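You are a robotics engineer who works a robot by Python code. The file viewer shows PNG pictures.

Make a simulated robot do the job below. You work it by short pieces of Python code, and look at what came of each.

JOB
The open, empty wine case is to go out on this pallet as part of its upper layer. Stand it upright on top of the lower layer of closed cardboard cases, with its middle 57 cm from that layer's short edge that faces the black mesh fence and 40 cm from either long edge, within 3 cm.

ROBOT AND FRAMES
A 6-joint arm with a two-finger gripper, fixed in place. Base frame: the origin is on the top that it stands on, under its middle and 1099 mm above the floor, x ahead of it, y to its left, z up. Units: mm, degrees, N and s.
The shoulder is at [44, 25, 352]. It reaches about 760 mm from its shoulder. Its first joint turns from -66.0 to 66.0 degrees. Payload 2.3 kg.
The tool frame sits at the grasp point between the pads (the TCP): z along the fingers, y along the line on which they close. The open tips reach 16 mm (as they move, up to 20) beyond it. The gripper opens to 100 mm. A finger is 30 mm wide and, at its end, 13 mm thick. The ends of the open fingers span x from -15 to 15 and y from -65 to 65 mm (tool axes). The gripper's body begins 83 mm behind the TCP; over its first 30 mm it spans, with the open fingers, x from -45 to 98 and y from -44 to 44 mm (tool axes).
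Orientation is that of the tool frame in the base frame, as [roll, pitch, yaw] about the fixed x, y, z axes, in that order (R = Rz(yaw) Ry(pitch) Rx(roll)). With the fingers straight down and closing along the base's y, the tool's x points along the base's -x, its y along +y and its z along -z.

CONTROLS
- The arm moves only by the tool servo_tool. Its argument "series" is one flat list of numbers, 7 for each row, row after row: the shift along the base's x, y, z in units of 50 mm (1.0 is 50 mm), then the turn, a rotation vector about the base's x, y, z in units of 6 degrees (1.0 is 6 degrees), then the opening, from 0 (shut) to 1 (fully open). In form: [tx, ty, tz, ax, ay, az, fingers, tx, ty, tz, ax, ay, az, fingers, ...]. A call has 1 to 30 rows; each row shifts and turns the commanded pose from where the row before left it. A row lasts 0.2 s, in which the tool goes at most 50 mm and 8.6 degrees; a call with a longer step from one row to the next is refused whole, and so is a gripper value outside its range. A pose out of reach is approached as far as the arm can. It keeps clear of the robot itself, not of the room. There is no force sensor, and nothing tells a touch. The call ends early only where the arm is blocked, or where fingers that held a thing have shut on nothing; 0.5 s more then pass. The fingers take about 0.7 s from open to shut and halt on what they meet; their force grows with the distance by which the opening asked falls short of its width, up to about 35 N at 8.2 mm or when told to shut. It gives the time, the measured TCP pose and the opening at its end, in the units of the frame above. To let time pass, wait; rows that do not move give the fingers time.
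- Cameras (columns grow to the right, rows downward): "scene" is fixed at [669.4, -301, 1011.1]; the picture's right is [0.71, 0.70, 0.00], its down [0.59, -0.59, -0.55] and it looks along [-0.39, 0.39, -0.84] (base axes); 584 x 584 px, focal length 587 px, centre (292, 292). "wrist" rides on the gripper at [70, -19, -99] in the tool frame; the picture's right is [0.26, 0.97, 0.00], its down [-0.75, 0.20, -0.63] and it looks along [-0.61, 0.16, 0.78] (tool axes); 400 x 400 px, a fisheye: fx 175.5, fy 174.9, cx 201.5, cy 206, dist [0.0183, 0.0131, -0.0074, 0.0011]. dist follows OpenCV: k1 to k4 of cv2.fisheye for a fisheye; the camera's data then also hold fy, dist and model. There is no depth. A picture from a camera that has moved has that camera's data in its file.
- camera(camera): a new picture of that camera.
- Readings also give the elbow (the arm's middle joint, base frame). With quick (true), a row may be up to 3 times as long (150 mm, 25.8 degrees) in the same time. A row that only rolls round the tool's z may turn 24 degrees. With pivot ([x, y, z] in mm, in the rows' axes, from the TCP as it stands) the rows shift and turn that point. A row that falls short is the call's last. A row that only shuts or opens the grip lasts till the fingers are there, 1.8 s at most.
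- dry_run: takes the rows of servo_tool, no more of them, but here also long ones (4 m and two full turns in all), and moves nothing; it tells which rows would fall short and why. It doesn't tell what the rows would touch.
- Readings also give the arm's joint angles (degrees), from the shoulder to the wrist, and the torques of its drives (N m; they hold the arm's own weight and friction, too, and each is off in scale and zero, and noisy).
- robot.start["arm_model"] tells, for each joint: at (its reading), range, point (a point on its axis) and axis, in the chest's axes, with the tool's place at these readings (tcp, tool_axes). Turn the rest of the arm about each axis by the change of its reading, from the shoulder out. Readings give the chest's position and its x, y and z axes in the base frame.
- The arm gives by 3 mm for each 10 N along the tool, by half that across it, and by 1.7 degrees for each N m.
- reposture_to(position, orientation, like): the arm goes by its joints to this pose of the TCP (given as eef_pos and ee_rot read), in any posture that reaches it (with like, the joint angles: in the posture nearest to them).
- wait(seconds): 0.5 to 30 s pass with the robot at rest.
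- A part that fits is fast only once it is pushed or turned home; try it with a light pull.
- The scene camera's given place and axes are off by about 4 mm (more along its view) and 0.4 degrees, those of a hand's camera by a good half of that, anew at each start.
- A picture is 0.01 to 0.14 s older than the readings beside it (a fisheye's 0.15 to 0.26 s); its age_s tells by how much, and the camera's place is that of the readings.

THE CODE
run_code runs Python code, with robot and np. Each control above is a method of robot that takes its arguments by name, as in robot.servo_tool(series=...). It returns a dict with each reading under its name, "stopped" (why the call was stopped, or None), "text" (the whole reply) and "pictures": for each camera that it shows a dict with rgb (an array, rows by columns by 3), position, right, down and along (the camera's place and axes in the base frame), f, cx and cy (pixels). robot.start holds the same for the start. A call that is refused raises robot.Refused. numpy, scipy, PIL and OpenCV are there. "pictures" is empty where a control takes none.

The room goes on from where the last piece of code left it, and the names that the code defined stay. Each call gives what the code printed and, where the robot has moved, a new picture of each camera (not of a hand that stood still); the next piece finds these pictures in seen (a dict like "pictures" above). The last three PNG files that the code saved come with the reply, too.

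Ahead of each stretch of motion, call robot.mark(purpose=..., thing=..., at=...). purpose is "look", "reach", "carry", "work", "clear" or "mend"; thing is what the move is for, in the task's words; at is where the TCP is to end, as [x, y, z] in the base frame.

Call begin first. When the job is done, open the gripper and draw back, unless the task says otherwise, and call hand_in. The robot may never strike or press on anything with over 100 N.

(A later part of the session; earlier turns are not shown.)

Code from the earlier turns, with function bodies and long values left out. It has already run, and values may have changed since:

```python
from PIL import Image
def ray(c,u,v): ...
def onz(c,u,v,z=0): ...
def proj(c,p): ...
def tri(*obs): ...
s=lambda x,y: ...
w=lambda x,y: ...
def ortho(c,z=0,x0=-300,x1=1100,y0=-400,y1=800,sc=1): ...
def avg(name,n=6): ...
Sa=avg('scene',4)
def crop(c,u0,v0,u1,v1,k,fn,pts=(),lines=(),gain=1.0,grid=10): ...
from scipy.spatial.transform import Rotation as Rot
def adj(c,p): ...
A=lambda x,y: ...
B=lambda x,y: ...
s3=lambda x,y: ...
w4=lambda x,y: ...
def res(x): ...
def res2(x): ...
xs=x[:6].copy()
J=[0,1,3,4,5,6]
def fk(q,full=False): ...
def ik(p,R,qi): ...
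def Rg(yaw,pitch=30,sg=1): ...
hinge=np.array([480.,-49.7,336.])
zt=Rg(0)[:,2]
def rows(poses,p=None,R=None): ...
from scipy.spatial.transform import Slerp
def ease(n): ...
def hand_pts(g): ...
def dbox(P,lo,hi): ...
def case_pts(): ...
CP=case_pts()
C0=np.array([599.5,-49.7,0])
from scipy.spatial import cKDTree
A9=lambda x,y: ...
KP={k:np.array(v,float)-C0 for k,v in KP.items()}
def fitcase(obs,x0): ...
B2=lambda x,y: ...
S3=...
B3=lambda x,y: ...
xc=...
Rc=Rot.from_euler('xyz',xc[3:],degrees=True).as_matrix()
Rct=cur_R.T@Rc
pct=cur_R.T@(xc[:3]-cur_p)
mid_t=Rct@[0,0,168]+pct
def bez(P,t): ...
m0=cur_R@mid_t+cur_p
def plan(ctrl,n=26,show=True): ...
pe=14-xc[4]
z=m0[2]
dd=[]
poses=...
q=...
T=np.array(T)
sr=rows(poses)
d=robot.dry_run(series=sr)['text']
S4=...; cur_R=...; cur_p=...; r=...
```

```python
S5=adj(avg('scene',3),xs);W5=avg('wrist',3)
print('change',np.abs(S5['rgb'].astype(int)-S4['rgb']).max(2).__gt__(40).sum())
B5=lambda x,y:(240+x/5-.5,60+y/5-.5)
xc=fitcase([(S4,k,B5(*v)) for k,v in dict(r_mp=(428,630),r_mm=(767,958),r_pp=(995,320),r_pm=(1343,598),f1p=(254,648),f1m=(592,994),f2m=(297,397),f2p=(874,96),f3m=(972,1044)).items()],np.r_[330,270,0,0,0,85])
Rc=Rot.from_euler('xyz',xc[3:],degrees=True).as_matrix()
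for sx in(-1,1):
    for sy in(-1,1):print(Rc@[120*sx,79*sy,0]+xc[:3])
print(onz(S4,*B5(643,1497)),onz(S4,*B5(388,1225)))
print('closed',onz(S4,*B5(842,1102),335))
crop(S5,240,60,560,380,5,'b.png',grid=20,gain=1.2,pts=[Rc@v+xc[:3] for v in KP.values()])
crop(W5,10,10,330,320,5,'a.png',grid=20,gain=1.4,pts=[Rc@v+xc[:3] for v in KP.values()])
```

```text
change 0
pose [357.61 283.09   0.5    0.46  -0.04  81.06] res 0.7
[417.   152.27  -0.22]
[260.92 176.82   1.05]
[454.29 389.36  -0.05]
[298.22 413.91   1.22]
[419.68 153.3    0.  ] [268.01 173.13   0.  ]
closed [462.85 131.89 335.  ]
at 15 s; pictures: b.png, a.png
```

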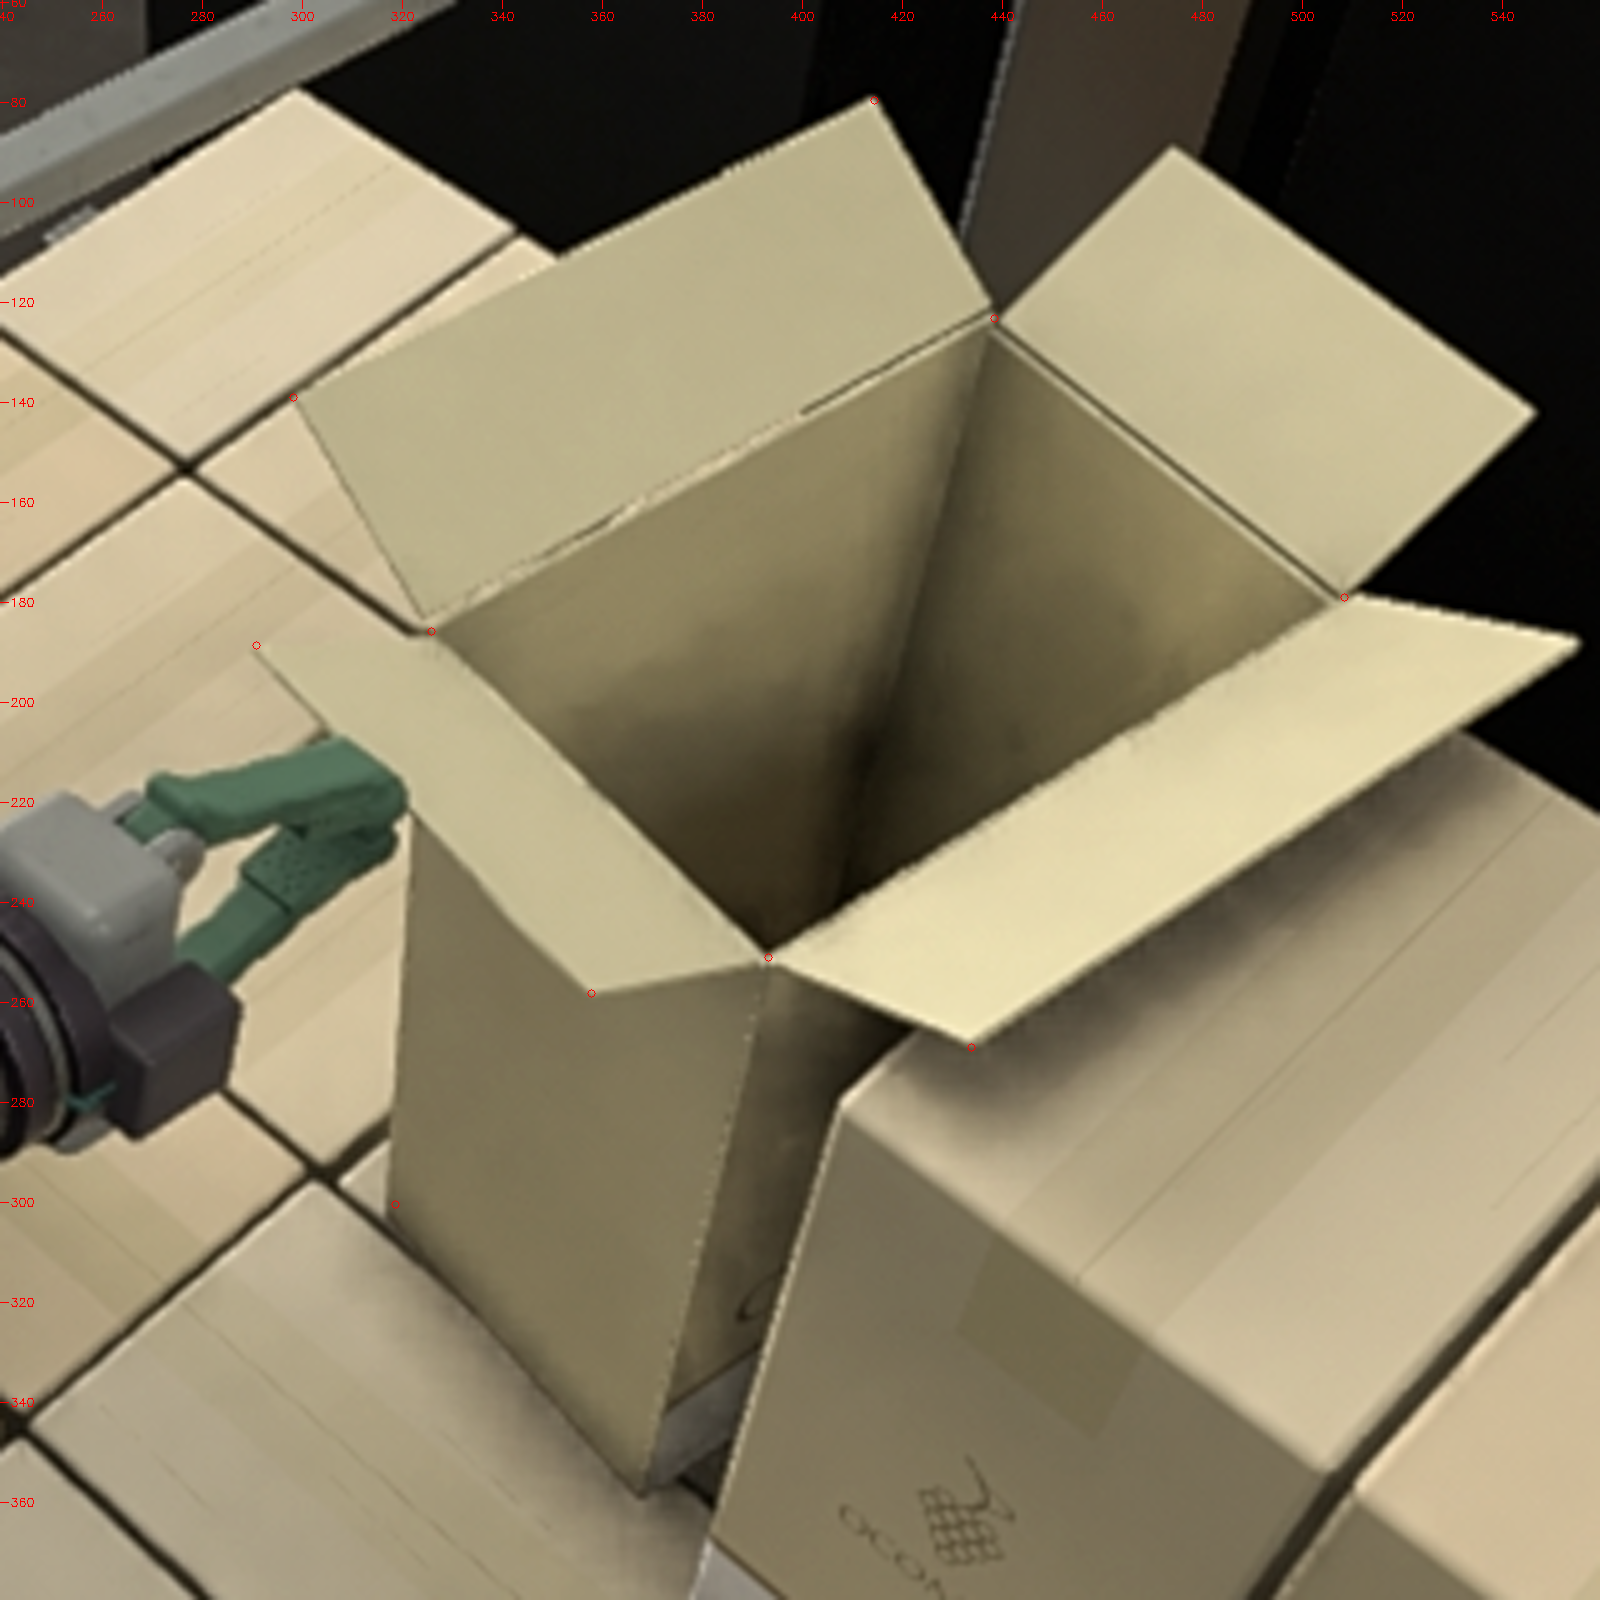

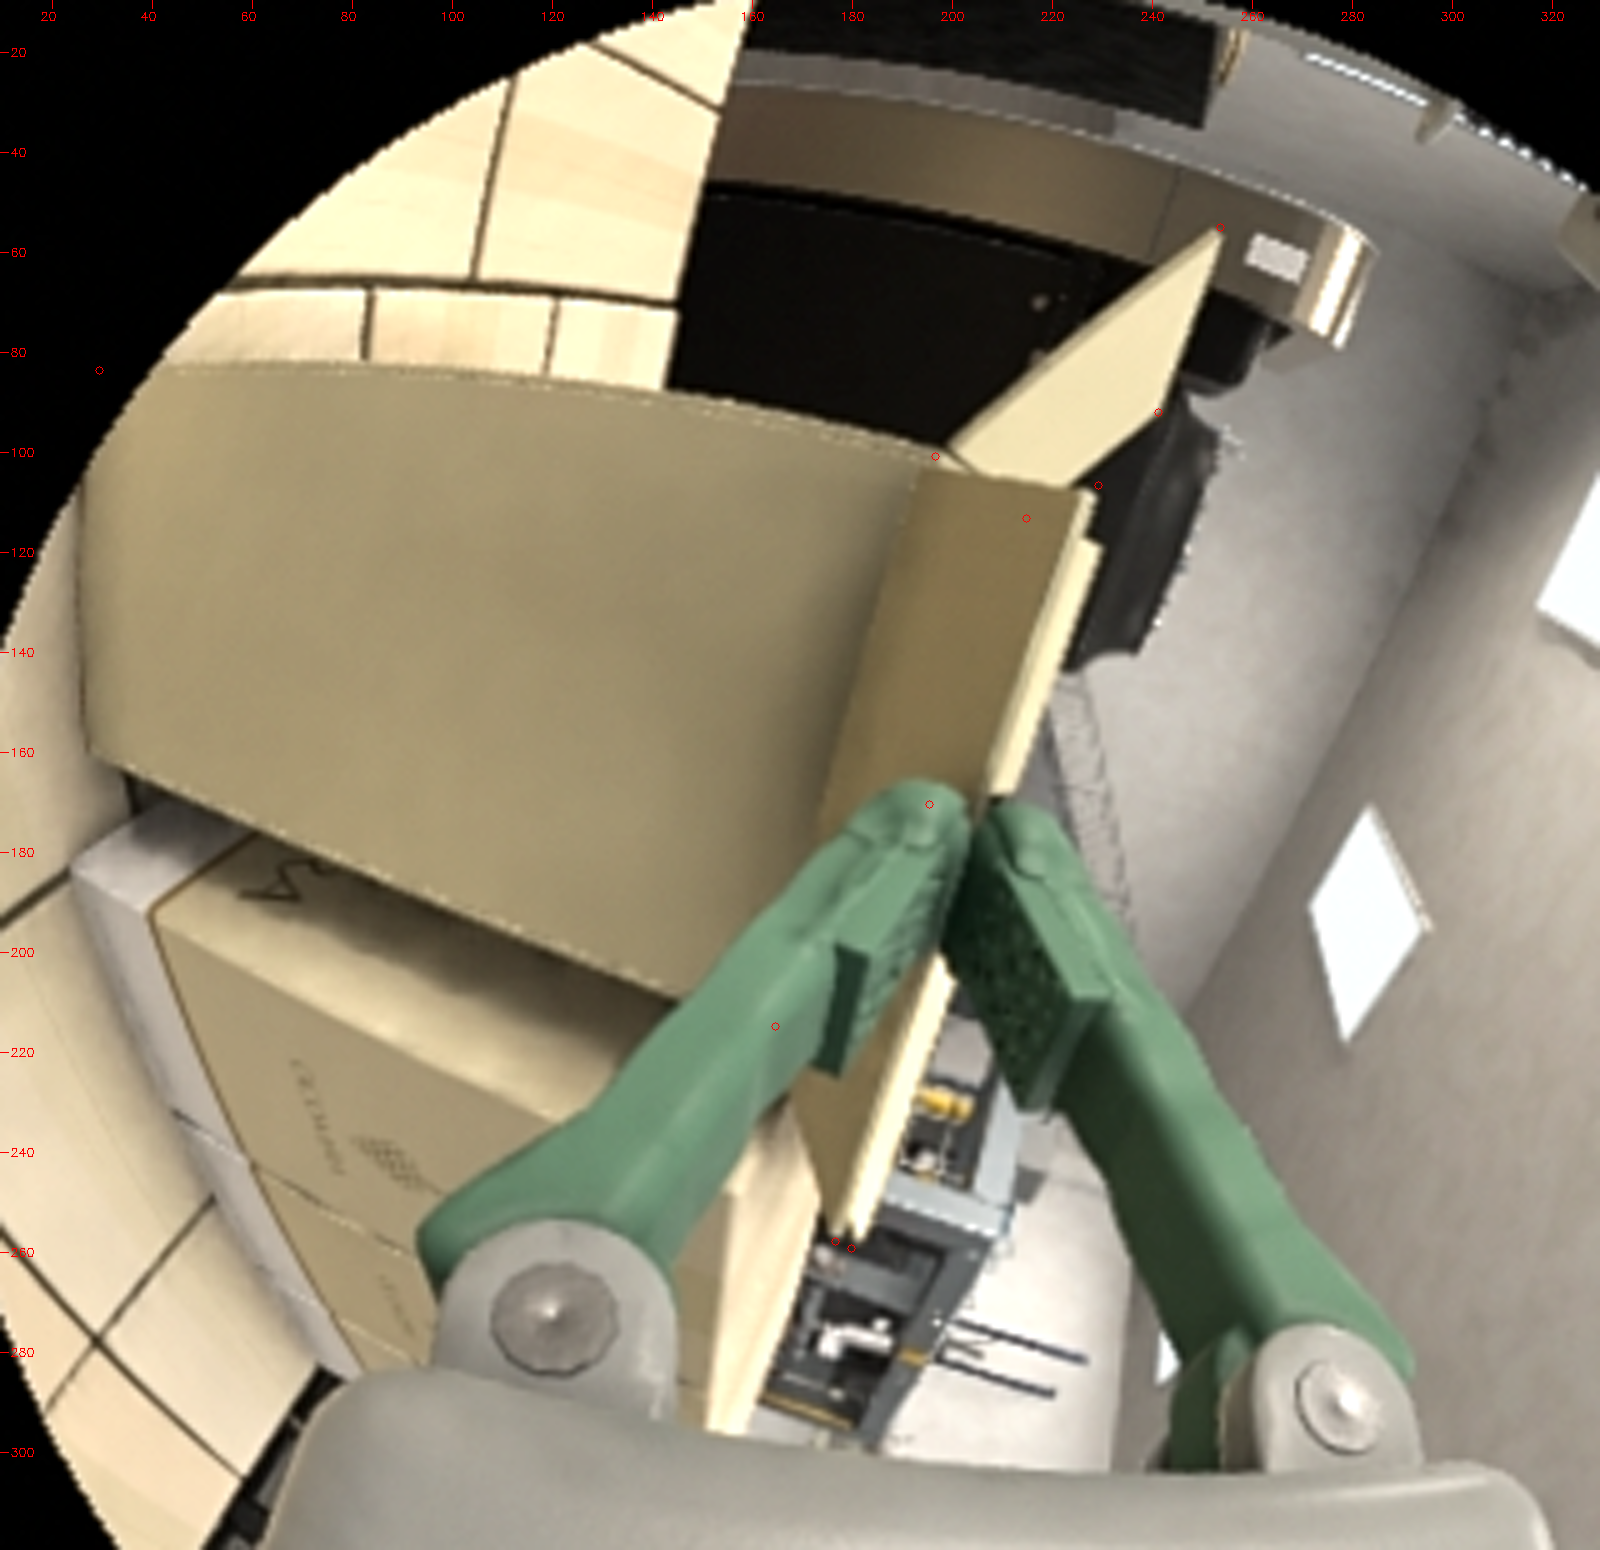

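```python
cur_p=np.array(r['eef_pos']);cur_R=Rot.from_euler('xyz',r['ee_rot'],degrees=True).as_matrix()
hg=Rc@(hinge-C0)+xc[:3];hg[2]=336;print(hg)
R2=Rg(81,14.5);G2=hg-R2@[0,-3.5,25.5];print(G2)
sl=Slerp([0,1],Rot.from_matrix([cur_R,R2]))
poses=[(cur_p,cur_R,.35)]
for t in ease(6):poses.append((cur_p+(G2-cur_p)*t,sl(t).as_matrix(),.35-.12*t))
poses+=[(G2,R2,.18),(G2,R2,0.)]
for p,R,g in poses:print((R.T@(Rc@(hinge-C0-zt*77)+xc[:3]-p)).round(0),(R.T@(hg-p)).round(0))
sr=rows(poses);d=robot.dry_run(series=sr)['text'];print(d)
if d.startswith('every row'):
    robot.mark(purpose="mend",thing="open, empty wine case",at=[float(v) for v in G2.round(1)])
    r=robot.servo_tool(series=sr);print(r['text']);cur_p,cur_R=poses[-1][:2]
    S6=adj(avg('scene',3),xs);crop(S6,240,60,560,380,5,'b.png',grid=20,gain=1.2,pts=[Rc@v+xc[:3] for v in KP.values()])
```

```text
[341.65 164.39 336.  ]
[337.93 140.87 345.77]
[-15.   1.  17.] [-25. -23.  90.]
[-13.   3.  11.] [-22. -21.  84.]
[-9.  7. -1.] [-16. -17.  72.]
[ -5.  11. -17.] [-10. -12.  57.]
[ -2.  14. -33.] [-4. -7. 42.]
[ -1.  16. -43.] [-1. -5. 31.]
[ -0.  17. -49.] [ 0. -3. 26.]
[ -0.  17. -49.] [ 0. -4. 26.]
[ -0.  17. -49.] [ 0. -4. 26.]
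rows 9 max step 16.8 2.3
every row is in reach
time: 18.4
eef_pos: [338.4, 140.6, 347.5]
ee_rot: [104.5, -0.1, 171.1]
width: 3.4
joint angles: [11.7, 23.4, 0.0, 133.0, -98.5, -77.8, 114.3]
joint torques: [0.47, -5.54, -0.36, -1.17, 0.15, -0.37, 0.04]
elbow: [189.4, -38.6, 613.3]
joints allow a turn about the tool's z of: [50.0, -280.0]
chest position: [0.6, 0.2, 351.5]
chest axes: [[1.0, 0.0, 0.0], [0.0, 1.0, 0.0], [0.0, 0.0, 1.0]]
at 18 s; pictures: scene, wrist, b.png
```

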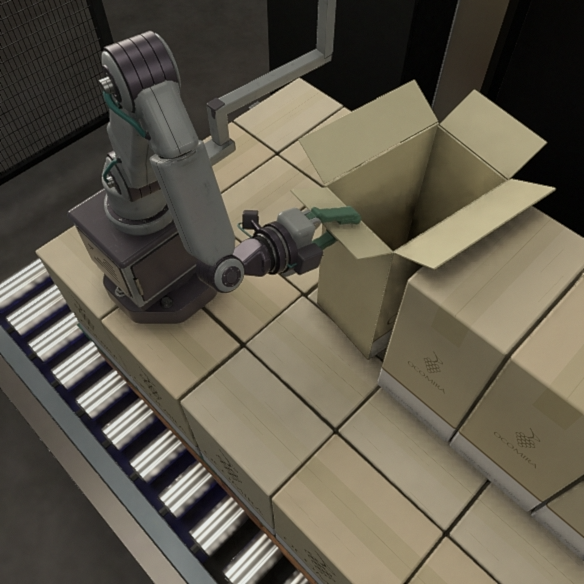

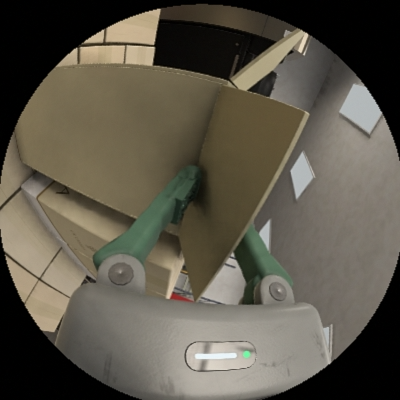

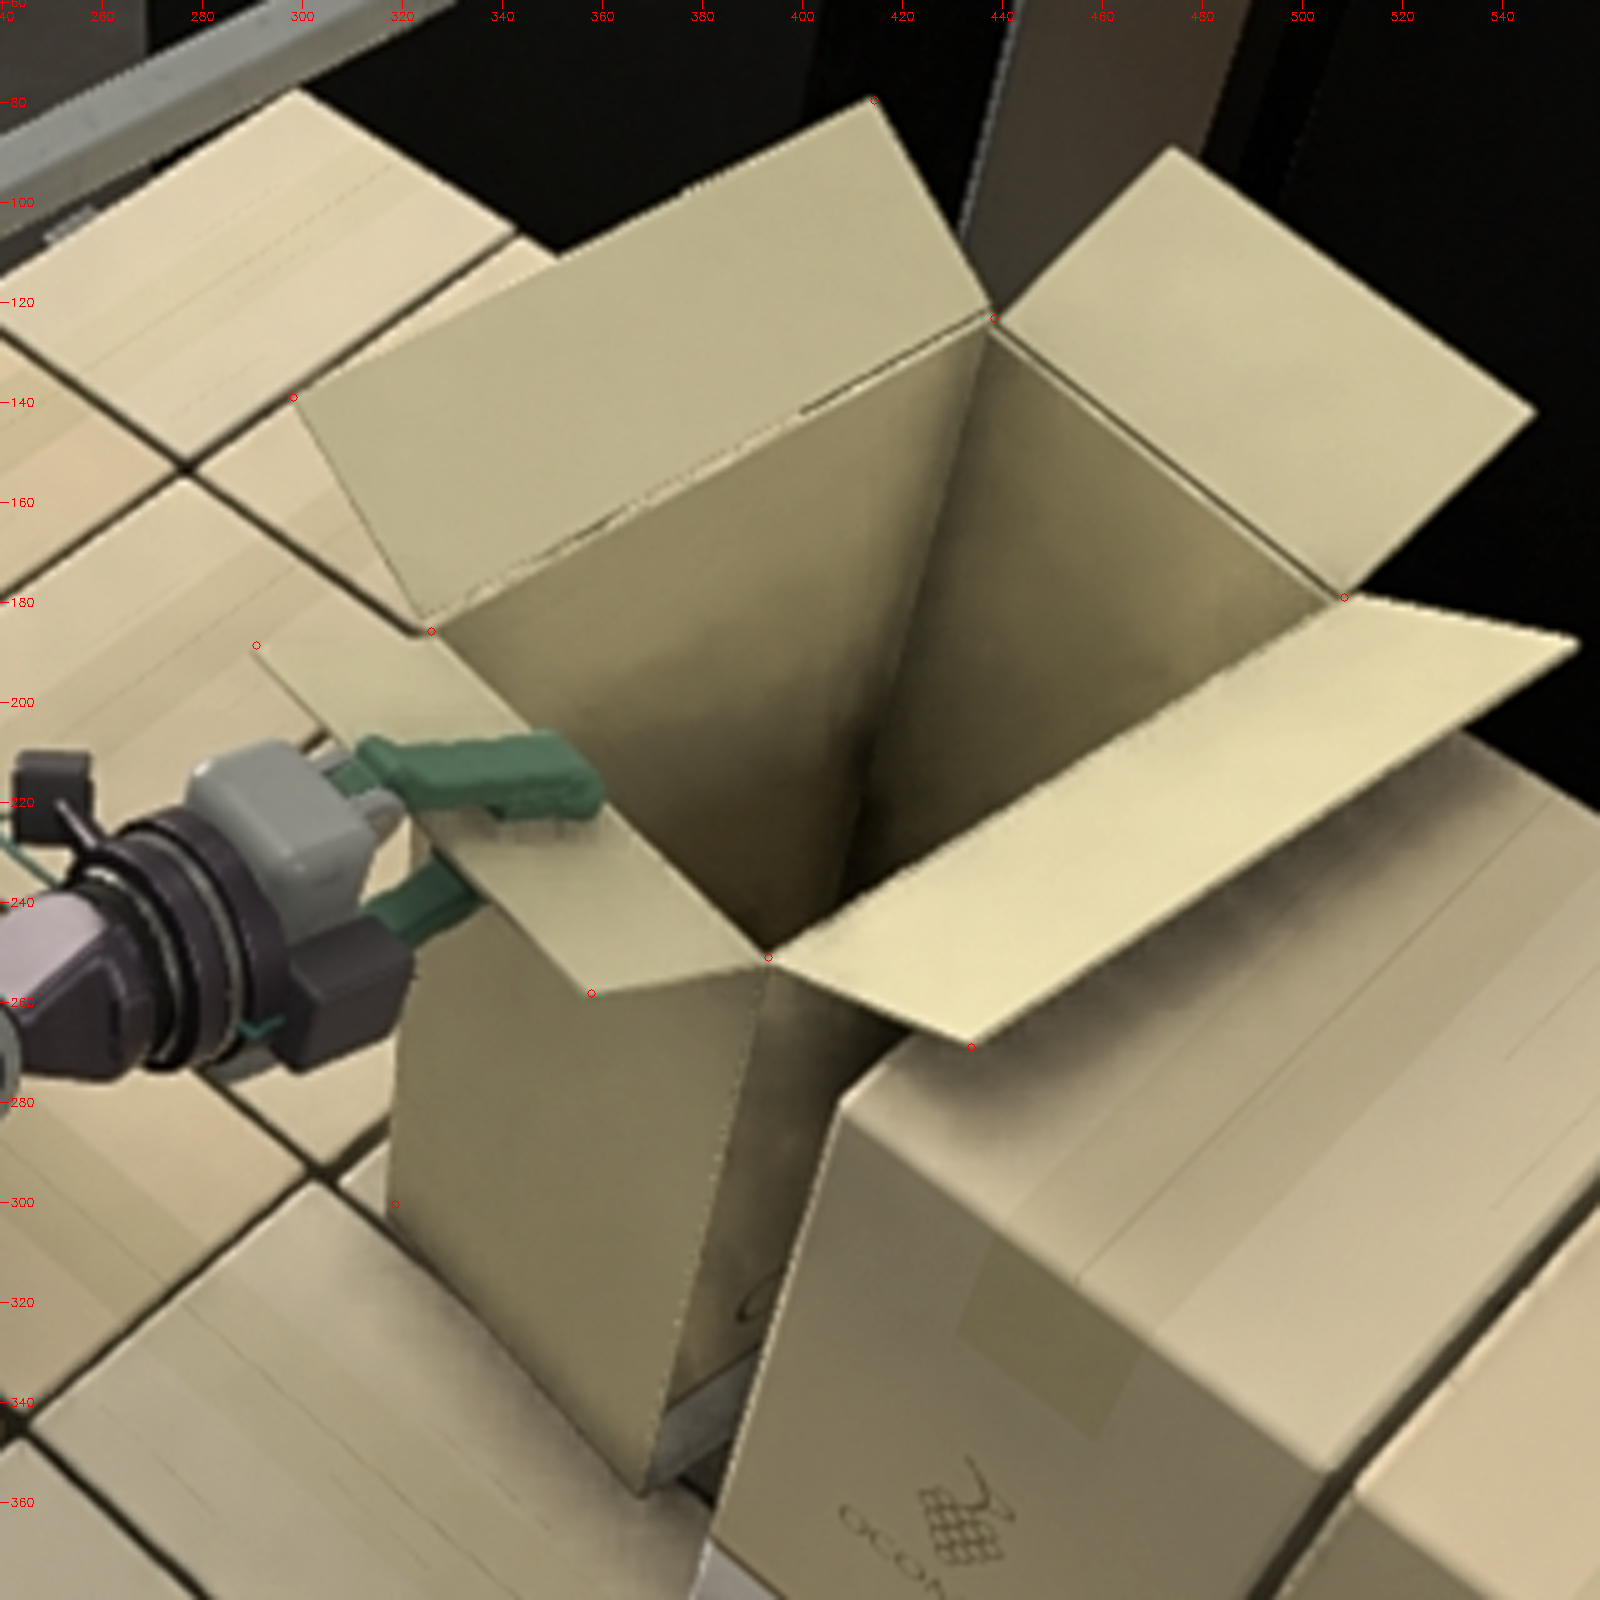

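```python
cc=np.array([358.,283.,0]);goal=np.array([318.,251.,0])
Rz=lambda a:Rot.from_euler('z',a,degrees=True).as_matrix()
tipc=Rz(-81)@(G2+R2[:,2]*14-cc)
ss=[0,.02,.09,.21,.36,.52,.68,.82,.93,.99,1,1]
hh=[4,9,12,13,13,13,13,12,10,6,2,-.5]
pp=[13.7,13,12.8,12.8,12.8,12.8,12.8,12.8,12.8,13,13.7,14.5]
poses=[]
for t,h,pi in zip(ss,hh,pp):
    R=Rg(81+9*t,pi);tip=cc+(goal-cc)*t+Rz(81+9*t)@tipc+[0,0,h];poses.append((tip-R[:,2]*14,R,0.))
sr=rows(poses);d=robot.dry_run(series=sr)['text'];print(d,poses[-1][0])
if d.startswith('every row'):
    robot.mark(purpose="mend",thing="open, empty wine case",at=[float(v) for v in poses[-1][0].round(1)])
    r=robot.servo_tool(series=sr);print(r['text']);cur_p,cur_R=poses[-1][:2]
    S7=adj(avg('scene',3),xs);crop(S7,220,50,540,370,5,'b.png',grid=20,gain=1.2,pts=[Rz(90)@v+goal for v in KP.values()])
```

```text
rows 12 max step 6.1 1.4
every row is in reach [320.41 107.48 345.27]
time: 21.3
eef_pos: [321.0, 105.3, 349.0]
ee_rot: [103.9, 0.1, -180.0]
width: 3.4
joint angles: [17.4, 26.5, 0.0, 127.2, -111.6, -85.0, 115.0]
joint torques: [0.03, -4.87, -0.27, -1.23, 0.04, -0.8, 0.01]
elbow: [195.7, -60.7, 605.3]
joints allow a turn about the tool's z of: [50.0, -280.0]
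chest position: [0.6, 0.2, 351.5]
chest axes: [[1.0, 0.0, 0.0], [0.0, 1.0, 0.0], [0.0, 0.0, 1.0]]
at 21 s; pictures: scene, wrist, b.png
```

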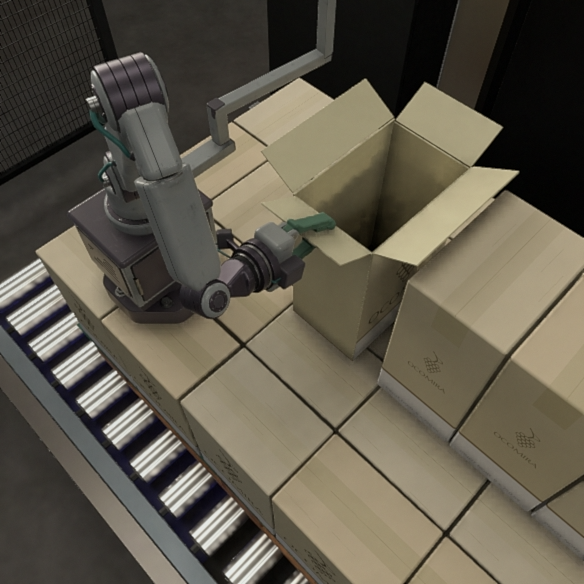

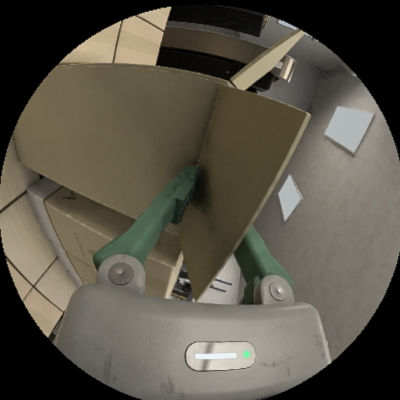

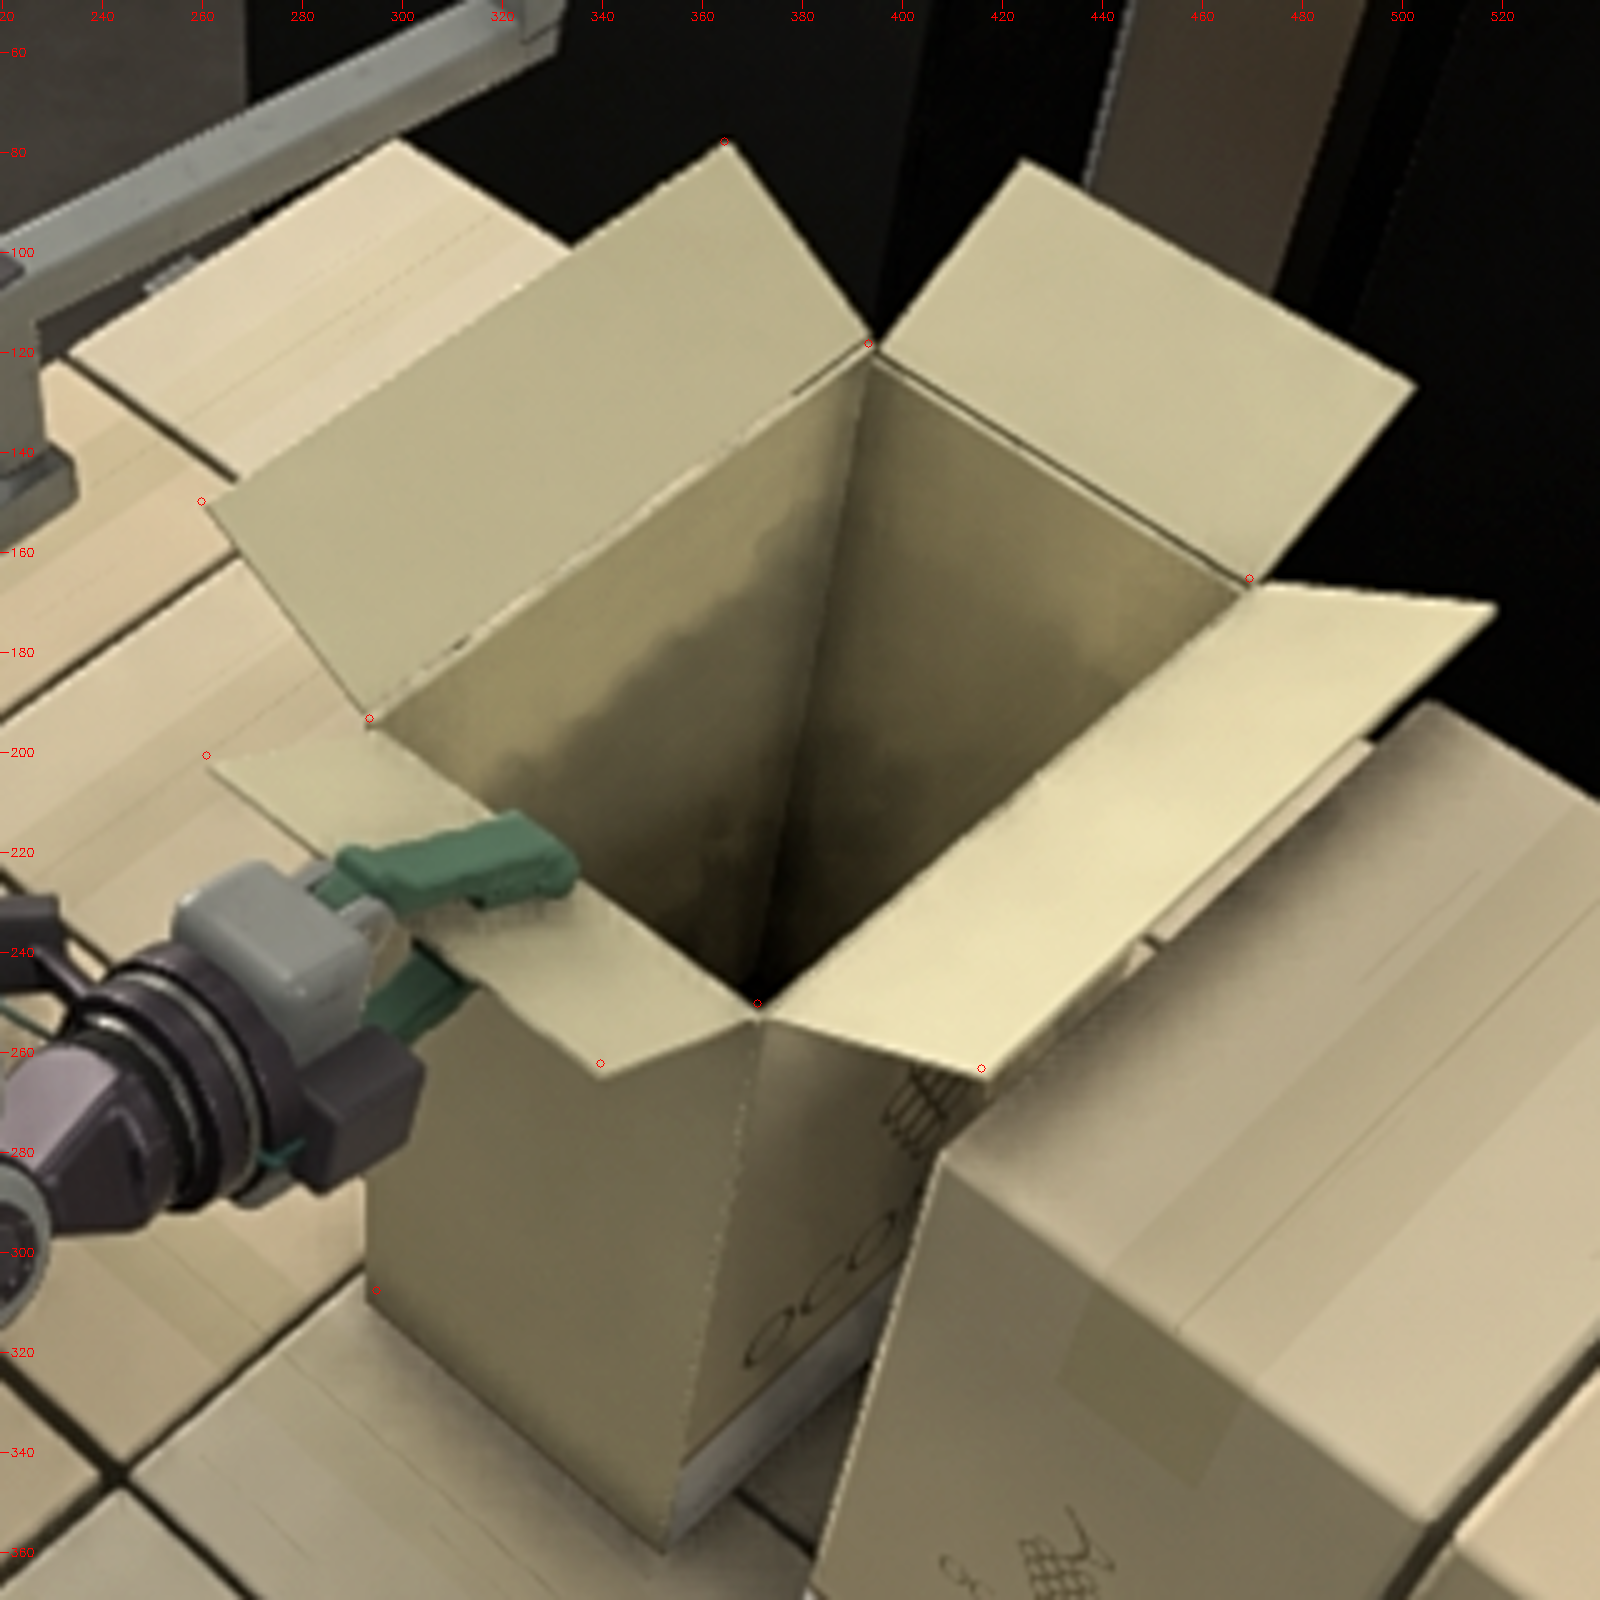

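```python
B7=lambda x,y:(220+x/5-.5,50+y/5-.5)
xc=fitcase([(S7,k,B7(*v)) for k,v in dict(r_mp=(370,727),r_mm=(760,1014),r_pp=(873,348),r_pm=(1252,586),f1p=(206,766),f1m=(602,1079),f2m=(206,507),f2p=(729,140),f3m=(987,1080)).items()],np.r_[318,251,0,0,0,90])
back=-Rg(90,30)[:,2]*125
poses=[(cur_p,cur_R,.3)]+[(cur_p+back*t,cur_R,.3+.7*t) for t in ease(7)]
sr=rows(poses);d=robot.dry_run(series=sr)['text'];print(d)
if d.startswith('every row') and abs(xc[2])<4 and np.linalg.norm(xc[:2]-goal[:2])<10:
    robot.mark(purpose="clear",thing="open, empty wine case",at=[float(v) for v in poses[-1][0].round(1)])
    r=robot.servo_tool(series=sr);print(r['text']);cur_p,cur_R=poses[-1][:2]
    S8=adj(avg('scene',3),xs);crop(S8,220,50,540,370,5,'b.png',grid=20,gain=1.2,pts=[Rz(90)@v+goal for v in KP.values()])
    Image.fromarray(ortho(S8)).save('os.png')
    Image.fromarray(((S8['rgb'].astype(float)+Sa['rgb'])/2).astype(np.uint8)).resize((1460,1460),Image.LANCZOS).save('mix.png')
```

```text
pose [318.65 250.03   0.96   0.44  -0.24  89.99] res 0.6
rows 8 max step 24.0 0.0
every row is in reach
time: 23.5
eef_pos: [321.5, -1.0, 409.4]
ee_rot: [104.7, 0.0, 179.9]
width: 100.2
joint angles: [32.8, 23.1, 0.0, 111.2, -124.0, -101.5, 127.8]
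joint torques: [-0.21, -6.28, -0.51, -2.07, 0.78, -0.95, -0.04]
elbow: [161.6, -102.4, 614.8]
joints allow a turn about the tool's z of: [40.0, -300.0]
chest position: [0.6, 0.2, 351.5]
chest axes: [[1.0, 0.0, 0.0], [0.0, 1.0, 0.0], [0.0, 0.0, 1.0]]
at 24 s; pictures: scene, wrist, b.png, os.png, mix.png
```

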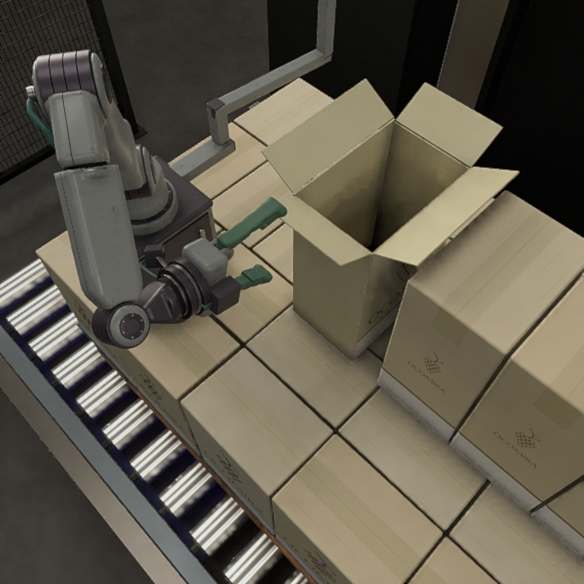

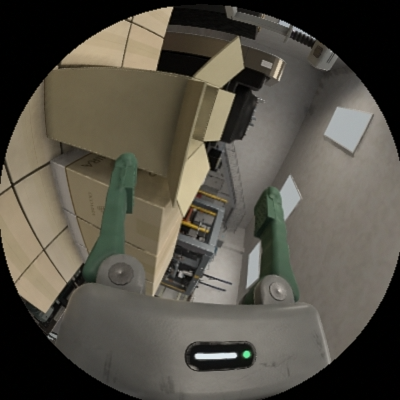

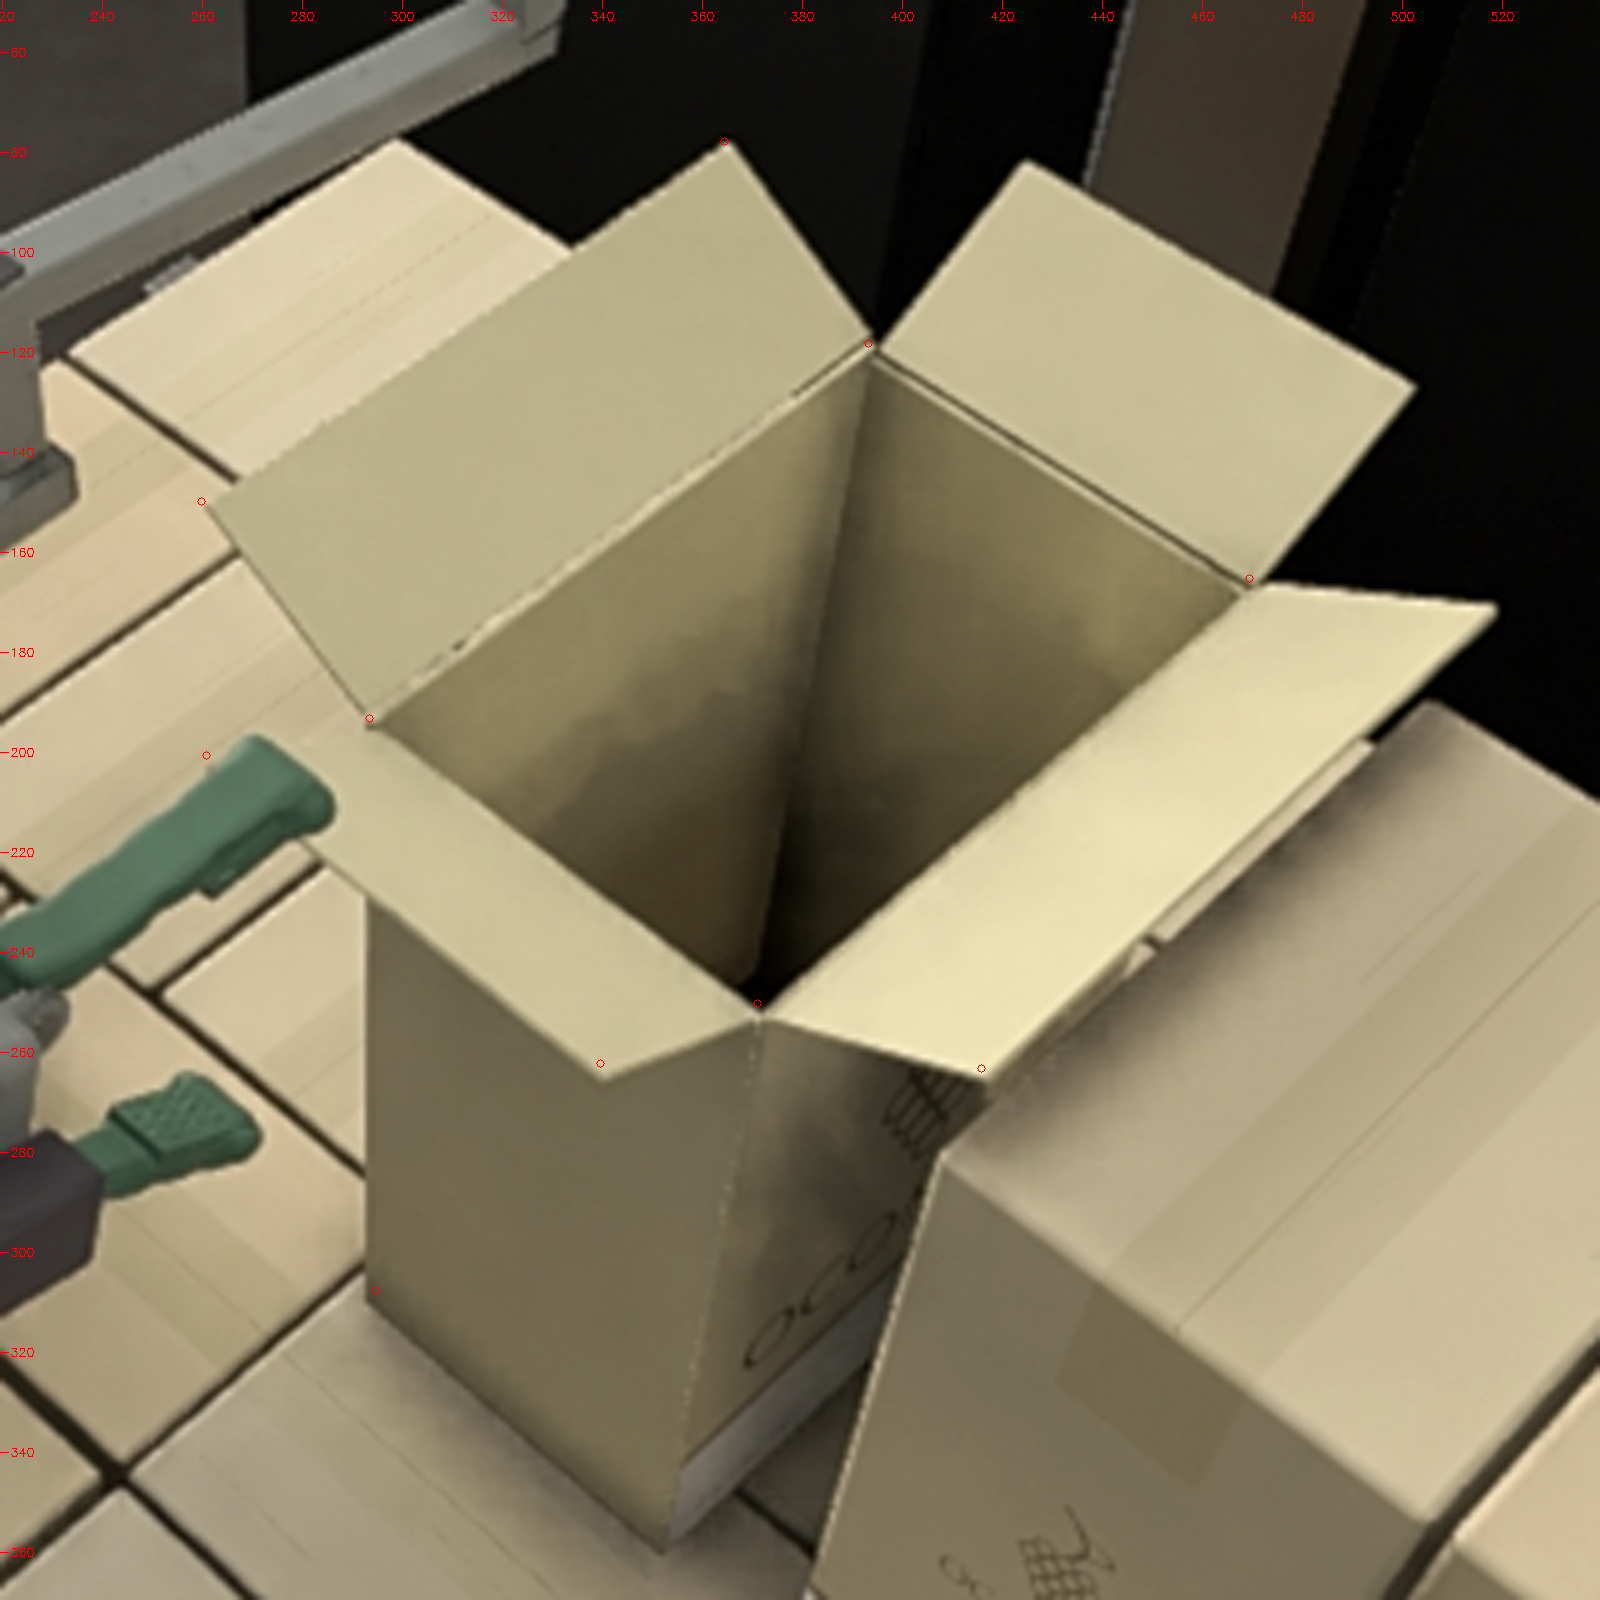

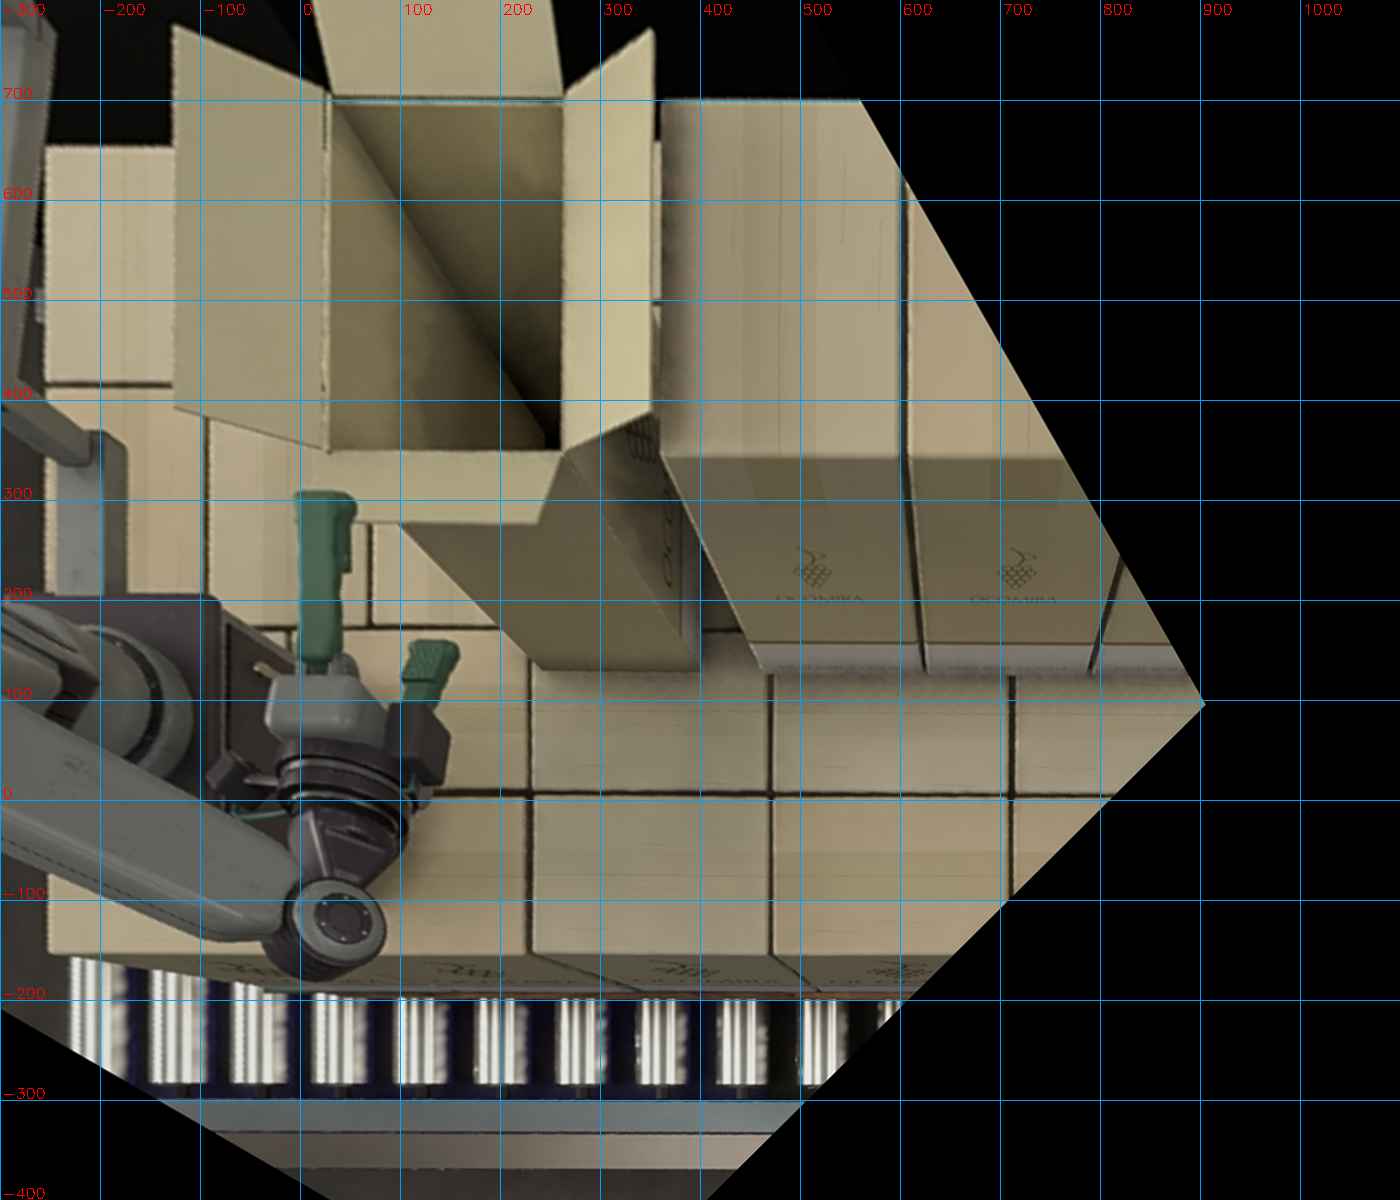

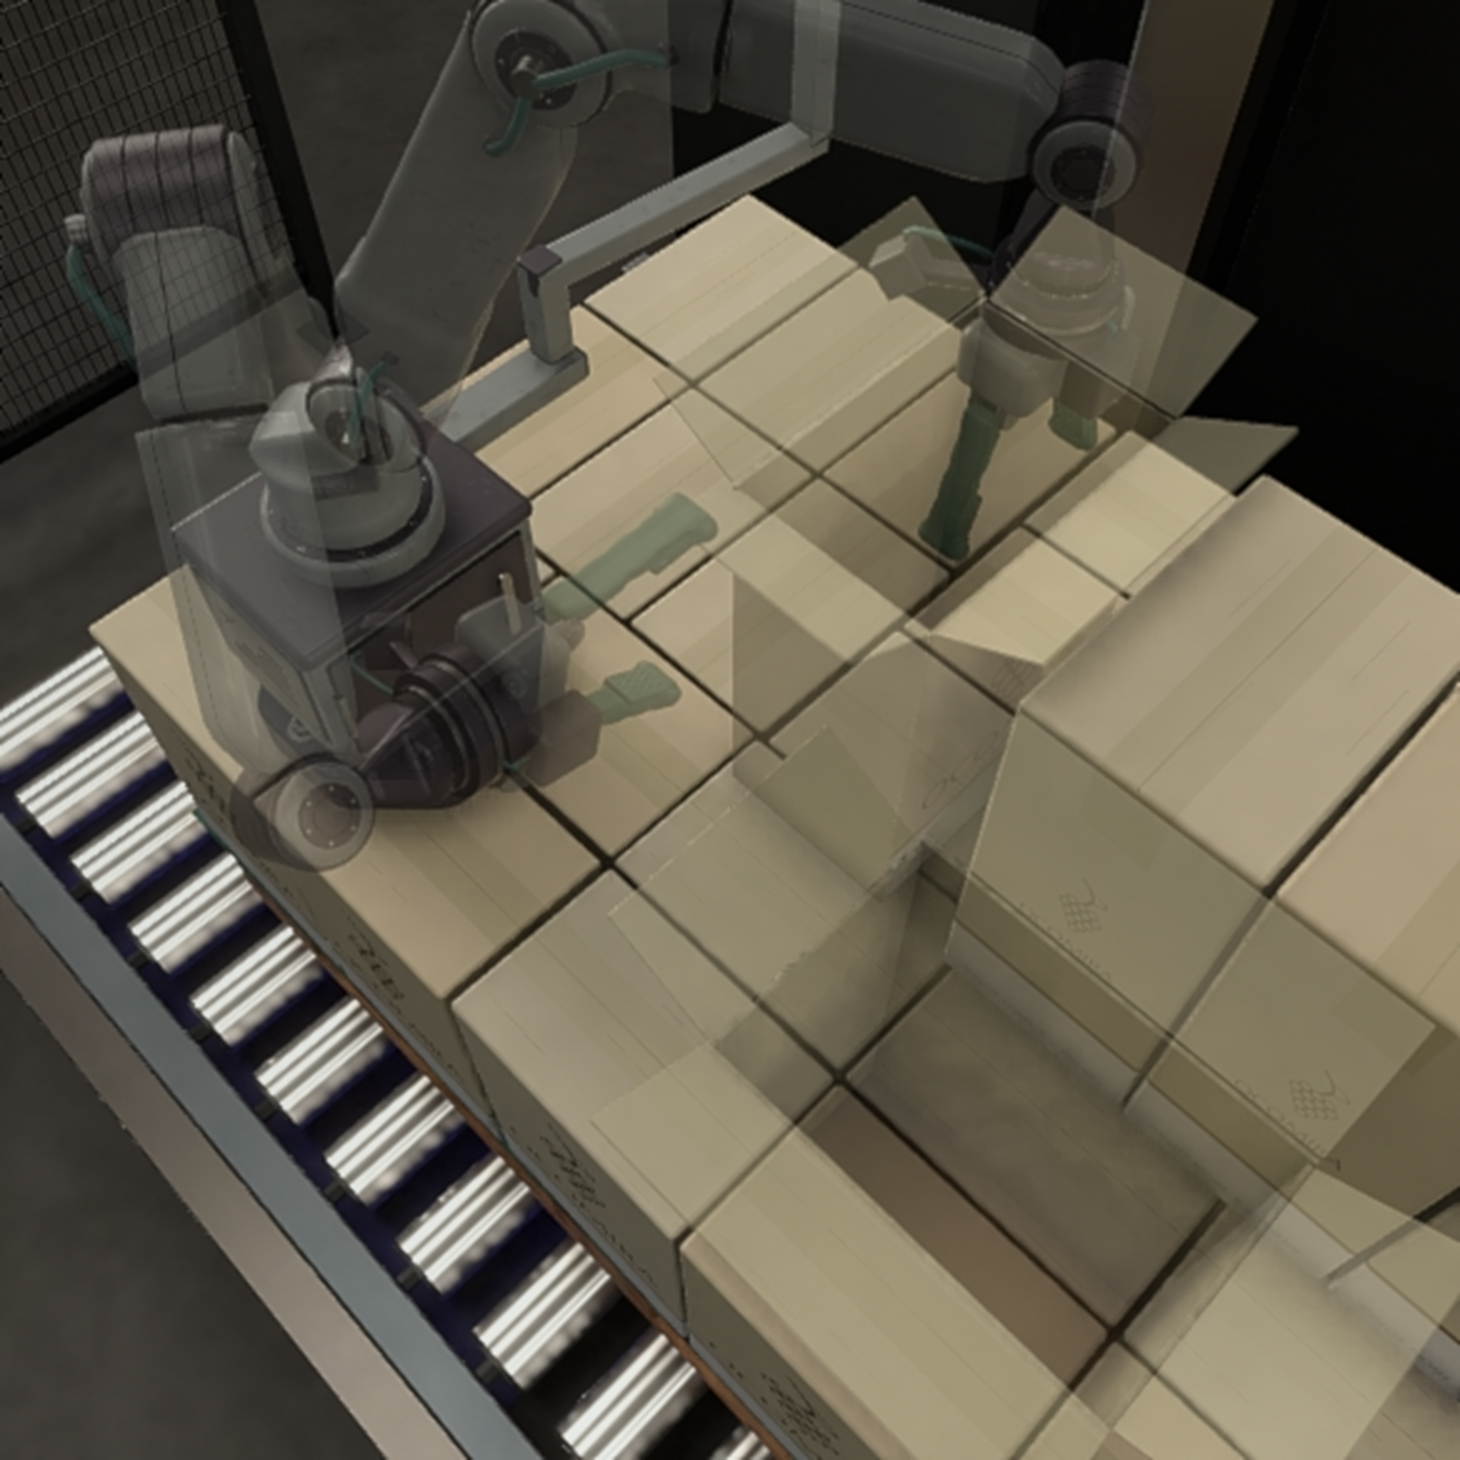

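Request:
hand_in()

```text
Handed in.
```

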